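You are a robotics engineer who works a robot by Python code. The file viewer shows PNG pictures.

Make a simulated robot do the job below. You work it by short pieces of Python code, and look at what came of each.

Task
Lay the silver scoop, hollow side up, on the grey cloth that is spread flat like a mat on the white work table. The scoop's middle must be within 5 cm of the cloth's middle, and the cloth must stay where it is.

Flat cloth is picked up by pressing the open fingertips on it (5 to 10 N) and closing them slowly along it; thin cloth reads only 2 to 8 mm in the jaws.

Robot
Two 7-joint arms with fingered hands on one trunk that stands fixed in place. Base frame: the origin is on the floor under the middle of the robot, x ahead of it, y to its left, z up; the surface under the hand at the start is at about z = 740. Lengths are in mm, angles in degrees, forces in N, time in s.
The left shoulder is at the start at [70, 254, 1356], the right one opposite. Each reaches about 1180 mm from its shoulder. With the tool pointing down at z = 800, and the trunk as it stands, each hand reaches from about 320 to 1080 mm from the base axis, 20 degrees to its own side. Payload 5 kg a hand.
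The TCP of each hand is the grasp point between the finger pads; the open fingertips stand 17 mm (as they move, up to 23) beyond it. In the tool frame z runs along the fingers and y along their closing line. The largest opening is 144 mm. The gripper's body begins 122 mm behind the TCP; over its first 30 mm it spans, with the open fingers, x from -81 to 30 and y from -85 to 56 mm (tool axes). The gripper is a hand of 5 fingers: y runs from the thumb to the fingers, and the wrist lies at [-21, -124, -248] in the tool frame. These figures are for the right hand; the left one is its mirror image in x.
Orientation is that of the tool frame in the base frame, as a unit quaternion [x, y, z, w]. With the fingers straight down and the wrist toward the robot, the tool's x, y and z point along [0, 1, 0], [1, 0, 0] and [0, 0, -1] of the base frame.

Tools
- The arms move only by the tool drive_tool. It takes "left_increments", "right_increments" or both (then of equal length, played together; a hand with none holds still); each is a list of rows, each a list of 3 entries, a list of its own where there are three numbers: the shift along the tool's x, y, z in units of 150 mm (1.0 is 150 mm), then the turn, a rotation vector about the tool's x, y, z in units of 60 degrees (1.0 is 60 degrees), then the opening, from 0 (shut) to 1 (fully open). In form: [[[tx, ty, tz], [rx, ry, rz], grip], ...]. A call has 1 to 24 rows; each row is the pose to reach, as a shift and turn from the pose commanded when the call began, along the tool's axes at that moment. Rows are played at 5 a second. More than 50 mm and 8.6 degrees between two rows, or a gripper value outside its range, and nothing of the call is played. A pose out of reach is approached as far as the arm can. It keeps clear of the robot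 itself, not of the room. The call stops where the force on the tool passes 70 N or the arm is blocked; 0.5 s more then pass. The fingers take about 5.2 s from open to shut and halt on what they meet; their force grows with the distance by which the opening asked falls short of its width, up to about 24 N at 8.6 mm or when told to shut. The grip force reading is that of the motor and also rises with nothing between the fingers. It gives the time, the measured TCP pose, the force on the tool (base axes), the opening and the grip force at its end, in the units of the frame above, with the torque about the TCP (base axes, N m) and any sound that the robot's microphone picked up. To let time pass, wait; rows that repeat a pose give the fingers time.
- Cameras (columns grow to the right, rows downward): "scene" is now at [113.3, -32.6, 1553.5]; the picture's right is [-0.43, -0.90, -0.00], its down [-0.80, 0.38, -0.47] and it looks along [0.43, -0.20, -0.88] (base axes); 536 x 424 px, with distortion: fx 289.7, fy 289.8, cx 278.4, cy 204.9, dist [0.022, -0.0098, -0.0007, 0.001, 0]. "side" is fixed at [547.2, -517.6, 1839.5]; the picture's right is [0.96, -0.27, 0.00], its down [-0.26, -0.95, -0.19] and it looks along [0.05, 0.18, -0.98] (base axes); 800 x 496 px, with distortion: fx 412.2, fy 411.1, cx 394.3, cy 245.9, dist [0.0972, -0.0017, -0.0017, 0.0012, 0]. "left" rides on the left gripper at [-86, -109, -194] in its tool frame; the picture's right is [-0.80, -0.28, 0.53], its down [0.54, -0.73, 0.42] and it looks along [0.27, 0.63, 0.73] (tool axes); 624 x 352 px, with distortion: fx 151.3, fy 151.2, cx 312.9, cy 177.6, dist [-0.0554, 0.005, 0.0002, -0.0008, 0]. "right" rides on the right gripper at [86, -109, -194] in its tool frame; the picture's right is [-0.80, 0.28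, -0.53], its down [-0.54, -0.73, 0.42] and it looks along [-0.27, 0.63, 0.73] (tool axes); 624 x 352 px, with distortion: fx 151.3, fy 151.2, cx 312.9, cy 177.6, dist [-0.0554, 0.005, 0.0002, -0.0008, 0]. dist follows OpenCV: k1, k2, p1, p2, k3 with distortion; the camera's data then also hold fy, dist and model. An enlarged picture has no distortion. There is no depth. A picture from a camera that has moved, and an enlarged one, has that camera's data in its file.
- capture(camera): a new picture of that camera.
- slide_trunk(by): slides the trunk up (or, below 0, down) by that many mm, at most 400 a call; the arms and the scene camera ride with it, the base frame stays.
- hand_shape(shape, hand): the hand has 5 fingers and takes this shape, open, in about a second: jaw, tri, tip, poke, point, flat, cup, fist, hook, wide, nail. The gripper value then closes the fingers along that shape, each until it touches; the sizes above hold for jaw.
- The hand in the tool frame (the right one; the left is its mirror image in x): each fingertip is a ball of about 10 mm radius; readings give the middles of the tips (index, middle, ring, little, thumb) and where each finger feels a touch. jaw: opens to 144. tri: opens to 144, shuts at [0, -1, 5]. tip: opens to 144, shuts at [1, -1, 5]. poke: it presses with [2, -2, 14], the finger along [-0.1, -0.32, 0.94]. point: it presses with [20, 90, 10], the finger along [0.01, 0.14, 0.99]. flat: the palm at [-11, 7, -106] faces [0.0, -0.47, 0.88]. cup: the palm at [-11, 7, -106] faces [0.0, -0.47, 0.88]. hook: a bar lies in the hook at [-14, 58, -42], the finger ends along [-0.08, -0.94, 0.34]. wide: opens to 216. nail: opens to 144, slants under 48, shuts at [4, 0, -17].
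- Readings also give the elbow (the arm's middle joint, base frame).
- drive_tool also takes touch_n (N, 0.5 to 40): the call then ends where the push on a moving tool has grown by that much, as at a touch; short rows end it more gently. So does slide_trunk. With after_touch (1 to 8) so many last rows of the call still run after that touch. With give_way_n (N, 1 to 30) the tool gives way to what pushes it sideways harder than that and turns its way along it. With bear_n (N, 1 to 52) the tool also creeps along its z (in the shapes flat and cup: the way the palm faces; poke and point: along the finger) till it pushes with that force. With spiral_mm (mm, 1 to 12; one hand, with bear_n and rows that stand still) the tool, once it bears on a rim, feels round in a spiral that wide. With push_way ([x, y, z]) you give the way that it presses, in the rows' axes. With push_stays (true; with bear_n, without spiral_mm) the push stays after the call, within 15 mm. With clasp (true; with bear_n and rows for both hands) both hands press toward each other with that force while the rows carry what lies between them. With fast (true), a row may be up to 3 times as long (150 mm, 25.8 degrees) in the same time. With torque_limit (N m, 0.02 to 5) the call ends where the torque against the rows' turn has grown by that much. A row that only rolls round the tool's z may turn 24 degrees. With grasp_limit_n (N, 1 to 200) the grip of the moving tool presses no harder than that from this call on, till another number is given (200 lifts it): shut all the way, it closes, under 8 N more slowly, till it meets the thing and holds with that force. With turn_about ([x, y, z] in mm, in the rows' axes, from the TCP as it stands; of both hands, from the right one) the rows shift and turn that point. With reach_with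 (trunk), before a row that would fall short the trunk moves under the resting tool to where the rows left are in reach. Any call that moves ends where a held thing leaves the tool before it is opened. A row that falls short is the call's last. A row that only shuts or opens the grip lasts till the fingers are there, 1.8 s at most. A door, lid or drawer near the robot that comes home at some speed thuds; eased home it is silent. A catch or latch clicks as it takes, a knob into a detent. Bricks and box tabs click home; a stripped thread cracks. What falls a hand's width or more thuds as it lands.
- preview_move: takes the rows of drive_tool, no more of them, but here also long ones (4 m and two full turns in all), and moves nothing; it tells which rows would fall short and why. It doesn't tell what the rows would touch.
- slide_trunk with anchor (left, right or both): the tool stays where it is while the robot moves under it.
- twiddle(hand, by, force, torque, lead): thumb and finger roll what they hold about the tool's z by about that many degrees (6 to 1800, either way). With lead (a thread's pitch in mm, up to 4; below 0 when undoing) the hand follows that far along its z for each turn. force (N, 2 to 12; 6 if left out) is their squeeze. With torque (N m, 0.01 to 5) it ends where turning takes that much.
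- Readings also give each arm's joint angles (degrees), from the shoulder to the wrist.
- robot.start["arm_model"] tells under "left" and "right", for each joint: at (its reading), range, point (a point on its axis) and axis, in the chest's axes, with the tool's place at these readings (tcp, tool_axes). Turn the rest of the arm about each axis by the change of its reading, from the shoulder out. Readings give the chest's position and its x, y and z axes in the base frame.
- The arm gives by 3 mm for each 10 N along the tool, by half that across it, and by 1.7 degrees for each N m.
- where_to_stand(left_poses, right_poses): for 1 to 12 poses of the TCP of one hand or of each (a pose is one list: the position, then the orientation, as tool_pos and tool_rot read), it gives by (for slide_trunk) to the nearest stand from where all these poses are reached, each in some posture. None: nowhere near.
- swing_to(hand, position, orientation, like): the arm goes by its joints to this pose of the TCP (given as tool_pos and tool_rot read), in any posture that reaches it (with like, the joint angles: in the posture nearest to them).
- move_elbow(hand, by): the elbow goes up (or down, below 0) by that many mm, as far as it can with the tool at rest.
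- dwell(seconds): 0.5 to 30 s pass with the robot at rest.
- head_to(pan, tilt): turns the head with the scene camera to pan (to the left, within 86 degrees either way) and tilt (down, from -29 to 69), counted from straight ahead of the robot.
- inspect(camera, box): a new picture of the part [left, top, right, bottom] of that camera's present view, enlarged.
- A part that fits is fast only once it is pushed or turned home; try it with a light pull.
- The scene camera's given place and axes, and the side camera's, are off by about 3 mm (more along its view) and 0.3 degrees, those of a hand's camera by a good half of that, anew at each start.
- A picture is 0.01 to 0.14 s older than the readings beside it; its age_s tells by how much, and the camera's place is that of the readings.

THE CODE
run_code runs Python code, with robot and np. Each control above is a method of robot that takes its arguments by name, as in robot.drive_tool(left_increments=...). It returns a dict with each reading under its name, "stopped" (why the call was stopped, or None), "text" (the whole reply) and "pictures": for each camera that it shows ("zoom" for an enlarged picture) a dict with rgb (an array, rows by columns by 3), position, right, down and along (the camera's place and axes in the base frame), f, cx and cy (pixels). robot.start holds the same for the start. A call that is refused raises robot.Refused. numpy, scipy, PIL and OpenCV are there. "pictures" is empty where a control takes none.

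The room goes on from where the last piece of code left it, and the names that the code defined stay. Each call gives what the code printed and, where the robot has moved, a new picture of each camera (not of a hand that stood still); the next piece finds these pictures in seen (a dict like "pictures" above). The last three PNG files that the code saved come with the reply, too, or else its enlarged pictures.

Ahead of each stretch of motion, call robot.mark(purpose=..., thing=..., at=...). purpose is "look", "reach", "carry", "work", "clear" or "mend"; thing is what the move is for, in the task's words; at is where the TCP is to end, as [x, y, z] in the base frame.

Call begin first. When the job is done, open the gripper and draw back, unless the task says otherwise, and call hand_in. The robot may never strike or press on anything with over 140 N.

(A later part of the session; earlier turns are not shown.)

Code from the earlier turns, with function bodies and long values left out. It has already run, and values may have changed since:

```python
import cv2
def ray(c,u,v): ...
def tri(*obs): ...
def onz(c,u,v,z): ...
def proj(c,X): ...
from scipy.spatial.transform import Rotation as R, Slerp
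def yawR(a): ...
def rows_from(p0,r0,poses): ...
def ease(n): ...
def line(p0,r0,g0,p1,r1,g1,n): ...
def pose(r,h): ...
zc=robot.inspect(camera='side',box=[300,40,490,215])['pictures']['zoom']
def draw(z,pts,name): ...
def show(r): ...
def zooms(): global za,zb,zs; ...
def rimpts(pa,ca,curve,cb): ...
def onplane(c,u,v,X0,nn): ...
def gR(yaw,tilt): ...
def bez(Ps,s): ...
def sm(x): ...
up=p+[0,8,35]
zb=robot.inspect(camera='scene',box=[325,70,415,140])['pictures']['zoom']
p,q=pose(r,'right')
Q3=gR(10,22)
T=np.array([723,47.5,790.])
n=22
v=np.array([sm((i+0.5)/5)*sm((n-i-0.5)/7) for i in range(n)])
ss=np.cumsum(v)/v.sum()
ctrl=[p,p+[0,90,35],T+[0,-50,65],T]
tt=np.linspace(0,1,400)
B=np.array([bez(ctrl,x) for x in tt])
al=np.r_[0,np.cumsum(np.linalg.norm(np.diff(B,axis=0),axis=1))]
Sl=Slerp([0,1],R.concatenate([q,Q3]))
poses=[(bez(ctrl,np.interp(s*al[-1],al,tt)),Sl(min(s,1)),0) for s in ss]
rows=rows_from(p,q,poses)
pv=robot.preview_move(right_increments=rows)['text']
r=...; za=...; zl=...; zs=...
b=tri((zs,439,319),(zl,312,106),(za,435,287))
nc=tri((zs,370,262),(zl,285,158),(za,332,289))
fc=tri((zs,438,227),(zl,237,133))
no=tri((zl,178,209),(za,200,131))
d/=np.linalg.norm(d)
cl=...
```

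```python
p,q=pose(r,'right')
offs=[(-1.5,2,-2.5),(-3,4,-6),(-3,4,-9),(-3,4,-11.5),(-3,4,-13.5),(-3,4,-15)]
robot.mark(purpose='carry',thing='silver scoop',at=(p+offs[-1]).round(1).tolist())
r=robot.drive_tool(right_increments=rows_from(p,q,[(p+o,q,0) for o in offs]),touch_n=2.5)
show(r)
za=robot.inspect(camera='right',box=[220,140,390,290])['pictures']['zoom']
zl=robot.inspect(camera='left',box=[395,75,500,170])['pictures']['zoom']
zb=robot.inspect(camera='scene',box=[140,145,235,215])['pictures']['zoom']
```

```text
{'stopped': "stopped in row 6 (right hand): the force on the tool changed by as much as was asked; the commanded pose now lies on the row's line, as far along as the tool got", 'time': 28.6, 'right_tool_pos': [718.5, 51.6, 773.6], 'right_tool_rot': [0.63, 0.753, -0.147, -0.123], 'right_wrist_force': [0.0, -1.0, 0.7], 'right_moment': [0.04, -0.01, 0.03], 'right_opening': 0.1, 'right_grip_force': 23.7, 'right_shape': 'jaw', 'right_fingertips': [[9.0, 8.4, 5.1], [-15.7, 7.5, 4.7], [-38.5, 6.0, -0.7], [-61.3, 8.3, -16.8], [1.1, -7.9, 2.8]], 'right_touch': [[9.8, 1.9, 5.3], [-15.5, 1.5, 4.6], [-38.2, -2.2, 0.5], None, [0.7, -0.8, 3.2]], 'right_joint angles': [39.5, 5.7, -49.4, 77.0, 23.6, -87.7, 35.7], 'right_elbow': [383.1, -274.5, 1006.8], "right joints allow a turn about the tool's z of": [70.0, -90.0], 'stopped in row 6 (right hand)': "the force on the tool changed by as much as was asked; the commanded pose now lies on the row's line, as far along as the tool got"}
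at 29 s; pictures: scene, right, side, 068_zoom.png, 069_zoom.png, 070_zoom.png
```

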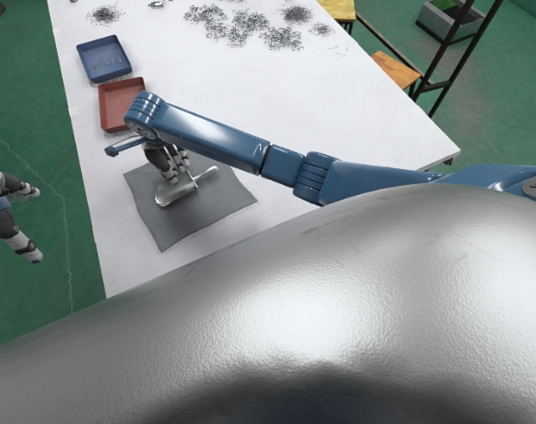

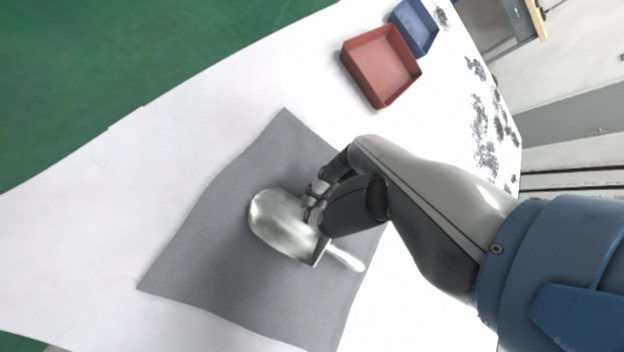

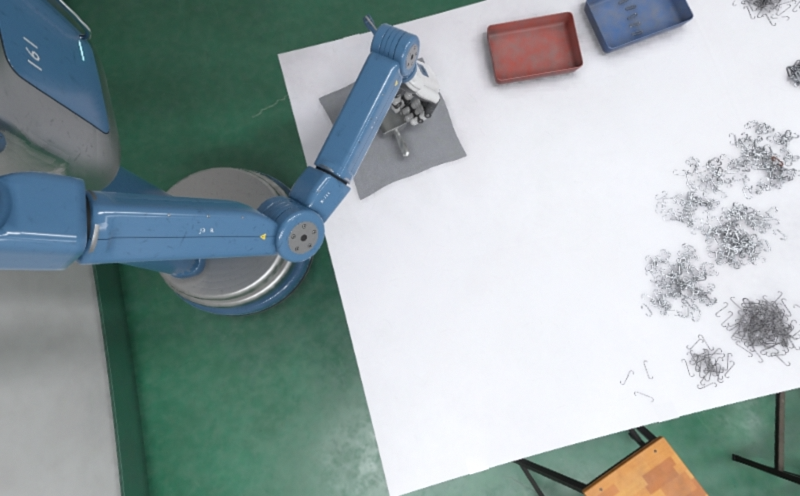

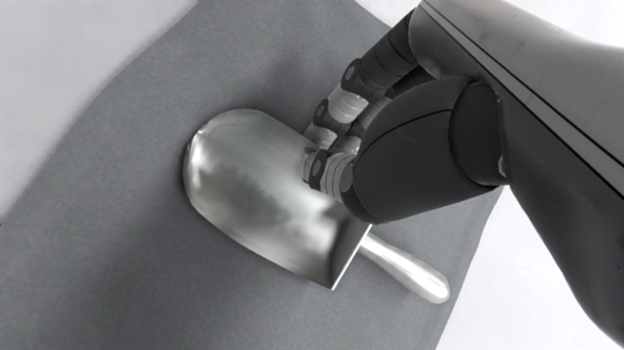

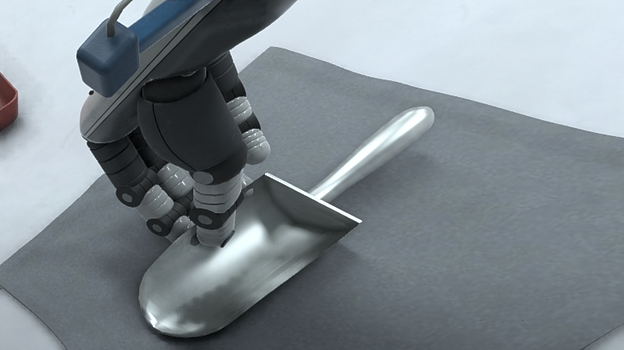

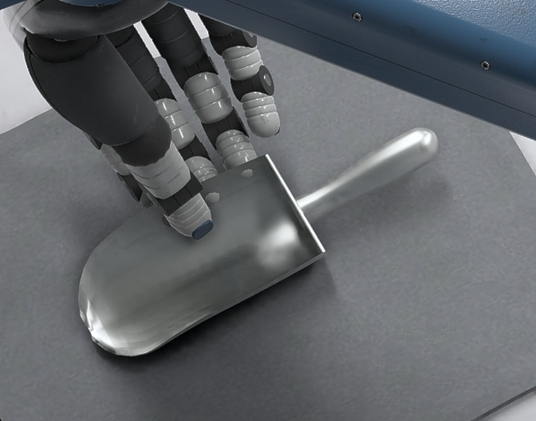

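```python
END=np.array([690,-230,960.])
robot.mark(purpose='clear',thing='silver scoop',at=END.tolist())
r=robot.drive_tool(right_increments=[[[0,0,0],[0,0,0],0.15]])
show(r)
za=robot.inspect(camera='right',box=[220,140,390,290])['pictures']['zoom']
zl=robot.inspect(camera='left',box=[395,75,500,170])['pictures']['zoom']
zb=robot.inspect(camera='scene',box=[140,145,235,215])['pictures']['zoom']
```

```text
{'stopped': None, 'time': 30.3, 'right_tool_pos': [718.2, 51.9, 773.3], 'right_tool_rot': [0.63, 0.752, -0.148, -0.12], 'right_wrist_force': [0.0, 0.4, 0.8], 'right_mean force': [0.08, -0.04, 0.16], 'right_moment': [0.01, 0.02, 0.03], 'right_opening': 20.9, 'right_grip_force': 0.0, 'right_shape': 'jaw', 'right_fingertips': [[7.5, 20.9, 6.2], [-15.1, 21.2, 5.3], [-39.5, 21.1, -0.3], [-61.0, 24.5, -16.7], [0.5, -22.1, 4.7]], 'right_joint angles': [39.5, 5.7, -49.5, 77.0, 23.5, -87.7, 35.7], 'right_elbow': [386.3, -274.8, 1008.8], "right joints allow a turn about the tool's z of": [70.0, -90.0]}
at 30 s; pictures: scene, right, side, 073_zoom.png, 074_zoom.png, 075_zoom.png
```

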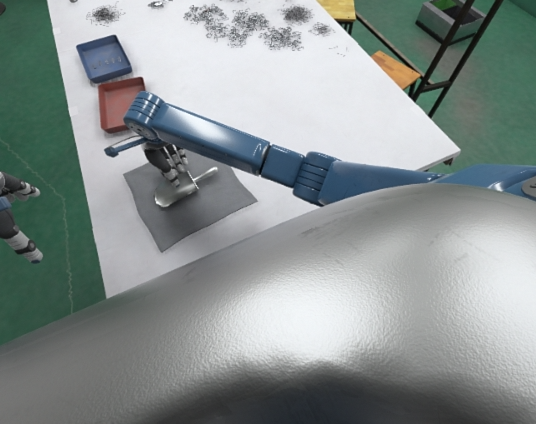

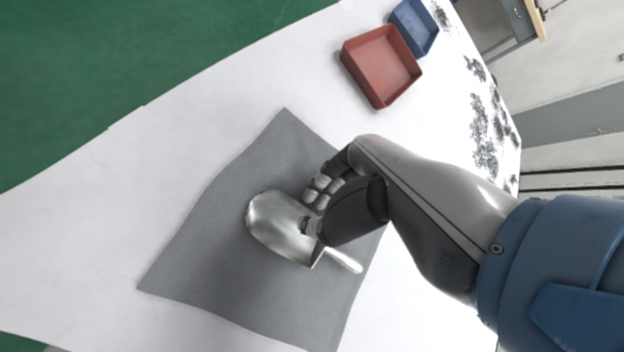

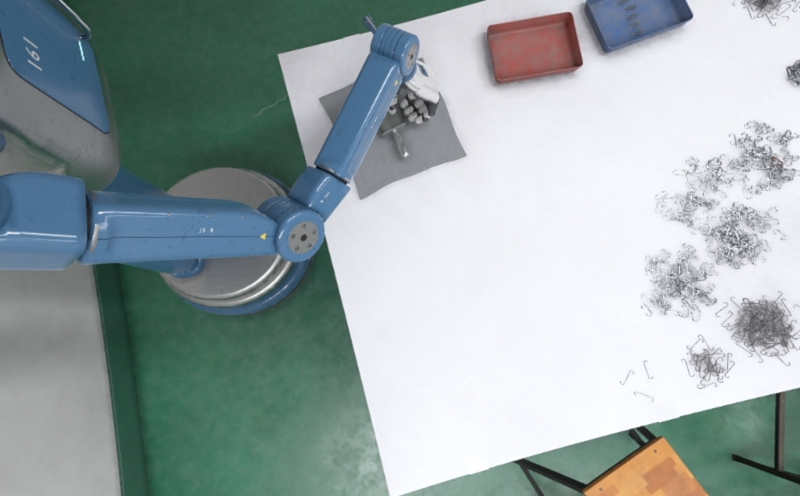

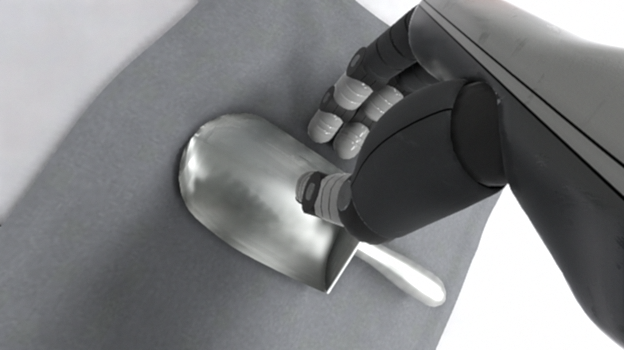

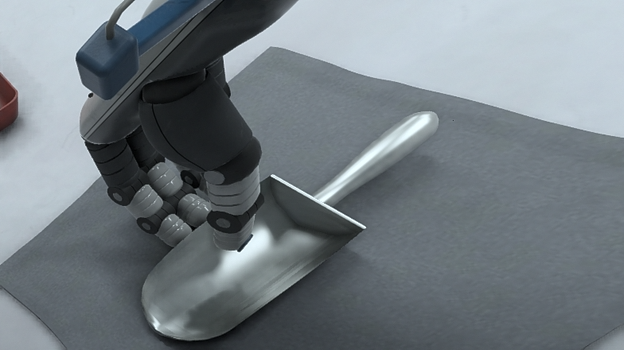

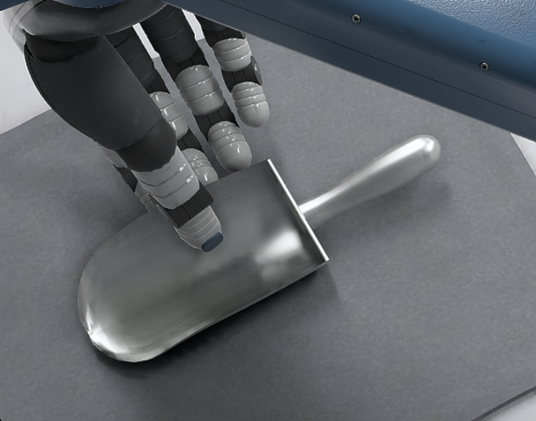

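```python
p,q=pose(r,'right')
n=20
ctrl=[p,p-q.apply([0,0,110]),[740,-30,960],END]
tt=np.linspace(0,1,400);B=np.array([bez(ctrl,x) for x in tt]);al=np.r_[0,np.cumsum(np.linalg.norm(np.diff(B,axis=0),axis=1))]
v=np.array([sm((i+1)/5)*sm((n-i-0.5)/6) for i in range(n)]);ss=np.cumsum(v)/v.sum()
Sl=Slerp([0,1],R.concatenate([q,gR(0,5)]))
poses=[(bez(ctrl,np.interp(s*al[-1],al,tt)),Sl(sm((s-0.12)/0.88)),min(1,0.15+max(0,i-1)*0.85/18)) for i,s in enumerate(ss)]
print([(x[0].round(0).tolist(),round(x[2],2)) for x in poses[:8]])
rows=rows_from(p,q,poses)
pv=robot.preview_move(right_increments=rows)['text'];print(pv)
if pv.startswith('every row is in reach'):
    r=robot.drive_tool(right_increments=rows)
    show(r)
    zl=robot.inspect(camera='left',box=[350,50,600,235])['pictures']['zoom']
    zb=robot.inspect(camera='scene',box=[110,125,270,260])['pictures']['zoom']
    zs=robot.inspect(camera='side',box=[300,40,490,215])['pictures']['zoom']
```

```text
[([719.0, 52.0, 776.0], 0.15), ([722.0, 52.0, 784.0], 0.15), ([728.0, 52.0, 800.0], 0.2), ([734.0, 48.0, 823.0], 0.24), ([738.0, 39.0, 847.0], 0.29), ([740.0, 26.0, 869.0], 0.34), ([740.0, 8.0, 888.0], 0.39), ([738.0, -11.0, 905.0], 0.43)]
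every row is in reach
right fingertips at the last pose, as now bent (base frame): [[711.0, -223.0, 952.0], [711.0, -246.0, 953.0], [711.0, -270.0, 958.0], [716.0, -292.0, 975.0], [668.0, -231.0, 957.0]]
{'stopped': None, 'time': 36.4, 'right_tool_pos': [691.3, -231.1, 961.3], 'right_tool_rot': [0.706, 0.707, -0.03, -0.031], 'right_wrist_force': [-0.2, 0.4, 0.2], 'right_moment': [0.01, -0.02, 0.03], 'right_opening': 136.7, 'right_grip_force': 0.0, 'right_shape': 'jaw', 'right_fingertips': [[9.1, 79.2, 5.6], [-16.3, 81.8, 6.2], [-40.4, 81.9, 1.1], [-60.0, 77.3, -25.3], [-0.1, -83.8, 2.8]], 'right_joint angles': [33.5, 40.0, -35.7, 117.0, 32.4, -91.6, 43.7], 'right_elbow': [297.3, -540.0, 1062.1], "right joints allow a turn about the tool's z of": [40.0, -220.0]}
at 37 s; pictures: scene, right, side, 079_zoom.png, 080_zoom.png, 081_zoom.png
```

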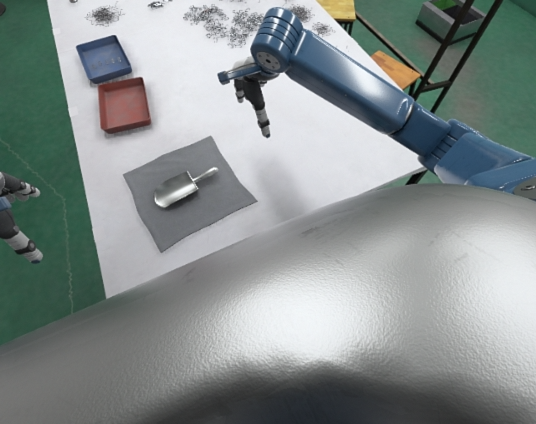

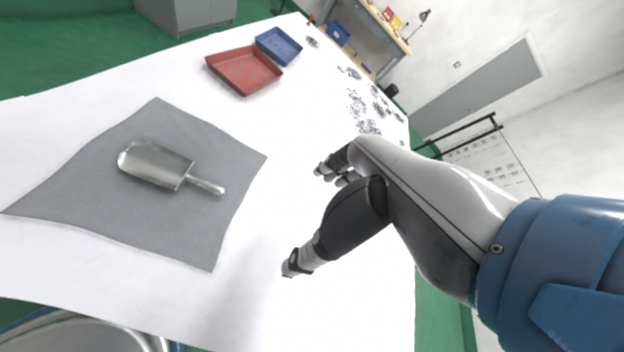

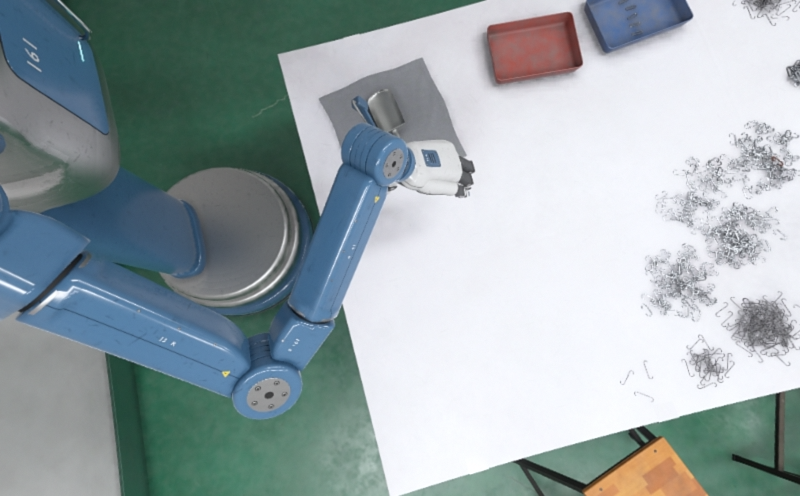

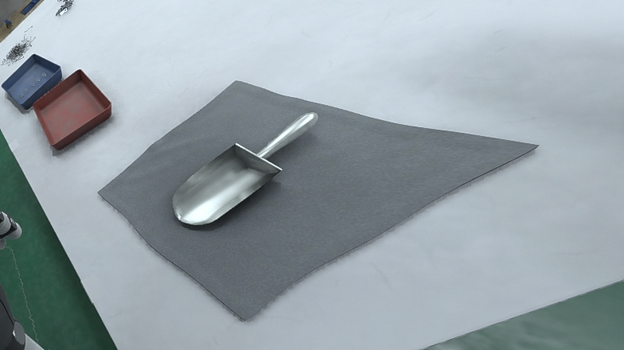

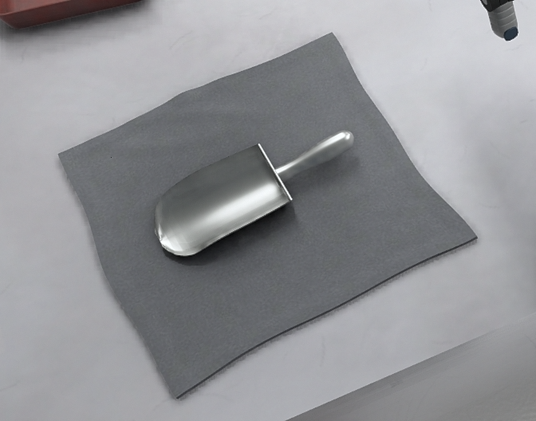

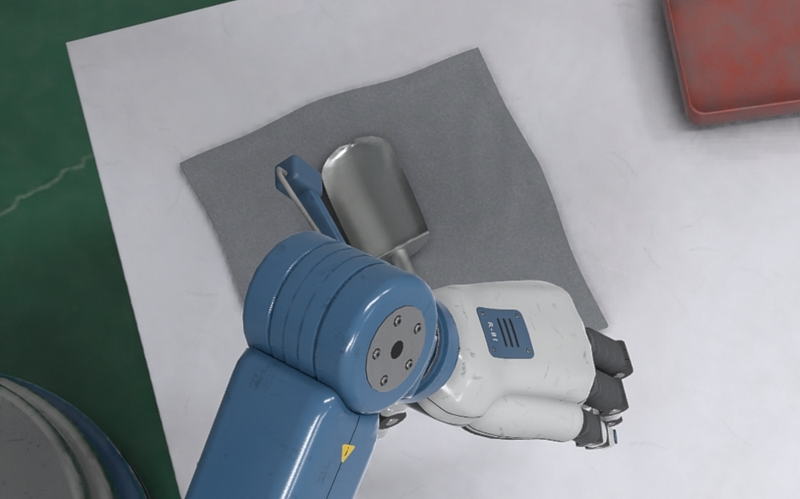

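```python
e=tri((zb,354,135),(zl,317,114));no=tri((zb,160,243),(zl,180,218))
cs=[tri((zb,177,398),(zl,246,320)),tri((zb,58,153),(zl,98,192)),tri((zb,332,32),(zl,237,80)),tri((zb,477,237),(zl,539,145))]
mid=(e[0]+no[0])/2;cm=np.mean([c[0] for c in cs],0)
print(e,no,cs);print(mid,cm,'distance',np.linalg.norm((mid-cm)[:2]))
for (u_,v_) in [(181,163),(479,47)]:
    A=cv2.cvtColor(zc['rgb'][v_-25:v_+25,u_-25:u_+25],cv2.COLOR_RGB2GRAY);Bq=cv2.cvtColor(zs['rgb'][v_-35:v_+35,u_-35:u_+35],cv2.COLOR_RGB2GRAY)
    print('corner shift px',np.array(cv2.minMaxLoc(cv2.matchTemplate(Bq,A,cv2.TM_CCOEFF_NORMED))[3])-10)
```

```text
(array([692.3, -87. , 785.1]), [0.1, 0.1]) (array([665.5, 127.7, 770.9]), [2.9, 2.9]) [(array([507.7, 156.3, 755.3]), [2.2, 2.2]), (array([811.6, 197.7, 770.7]), [1.1, 1.1]), (array([ 854.9, -114.6,  761. ]), [1.2, 1.2]), (array([ 544.8, -159.4,  755.3]), [1.3, 1.3])]
[678.9   20.35 778.  ] [679.75   20.    760.575] distance 0.9192388155425333
corner shift px [0 0]
corner shift px [0 0]
at 37 s; pictures: none, as the robot has not moved
```

Request:
hand_in()

```text
Handed in.
```

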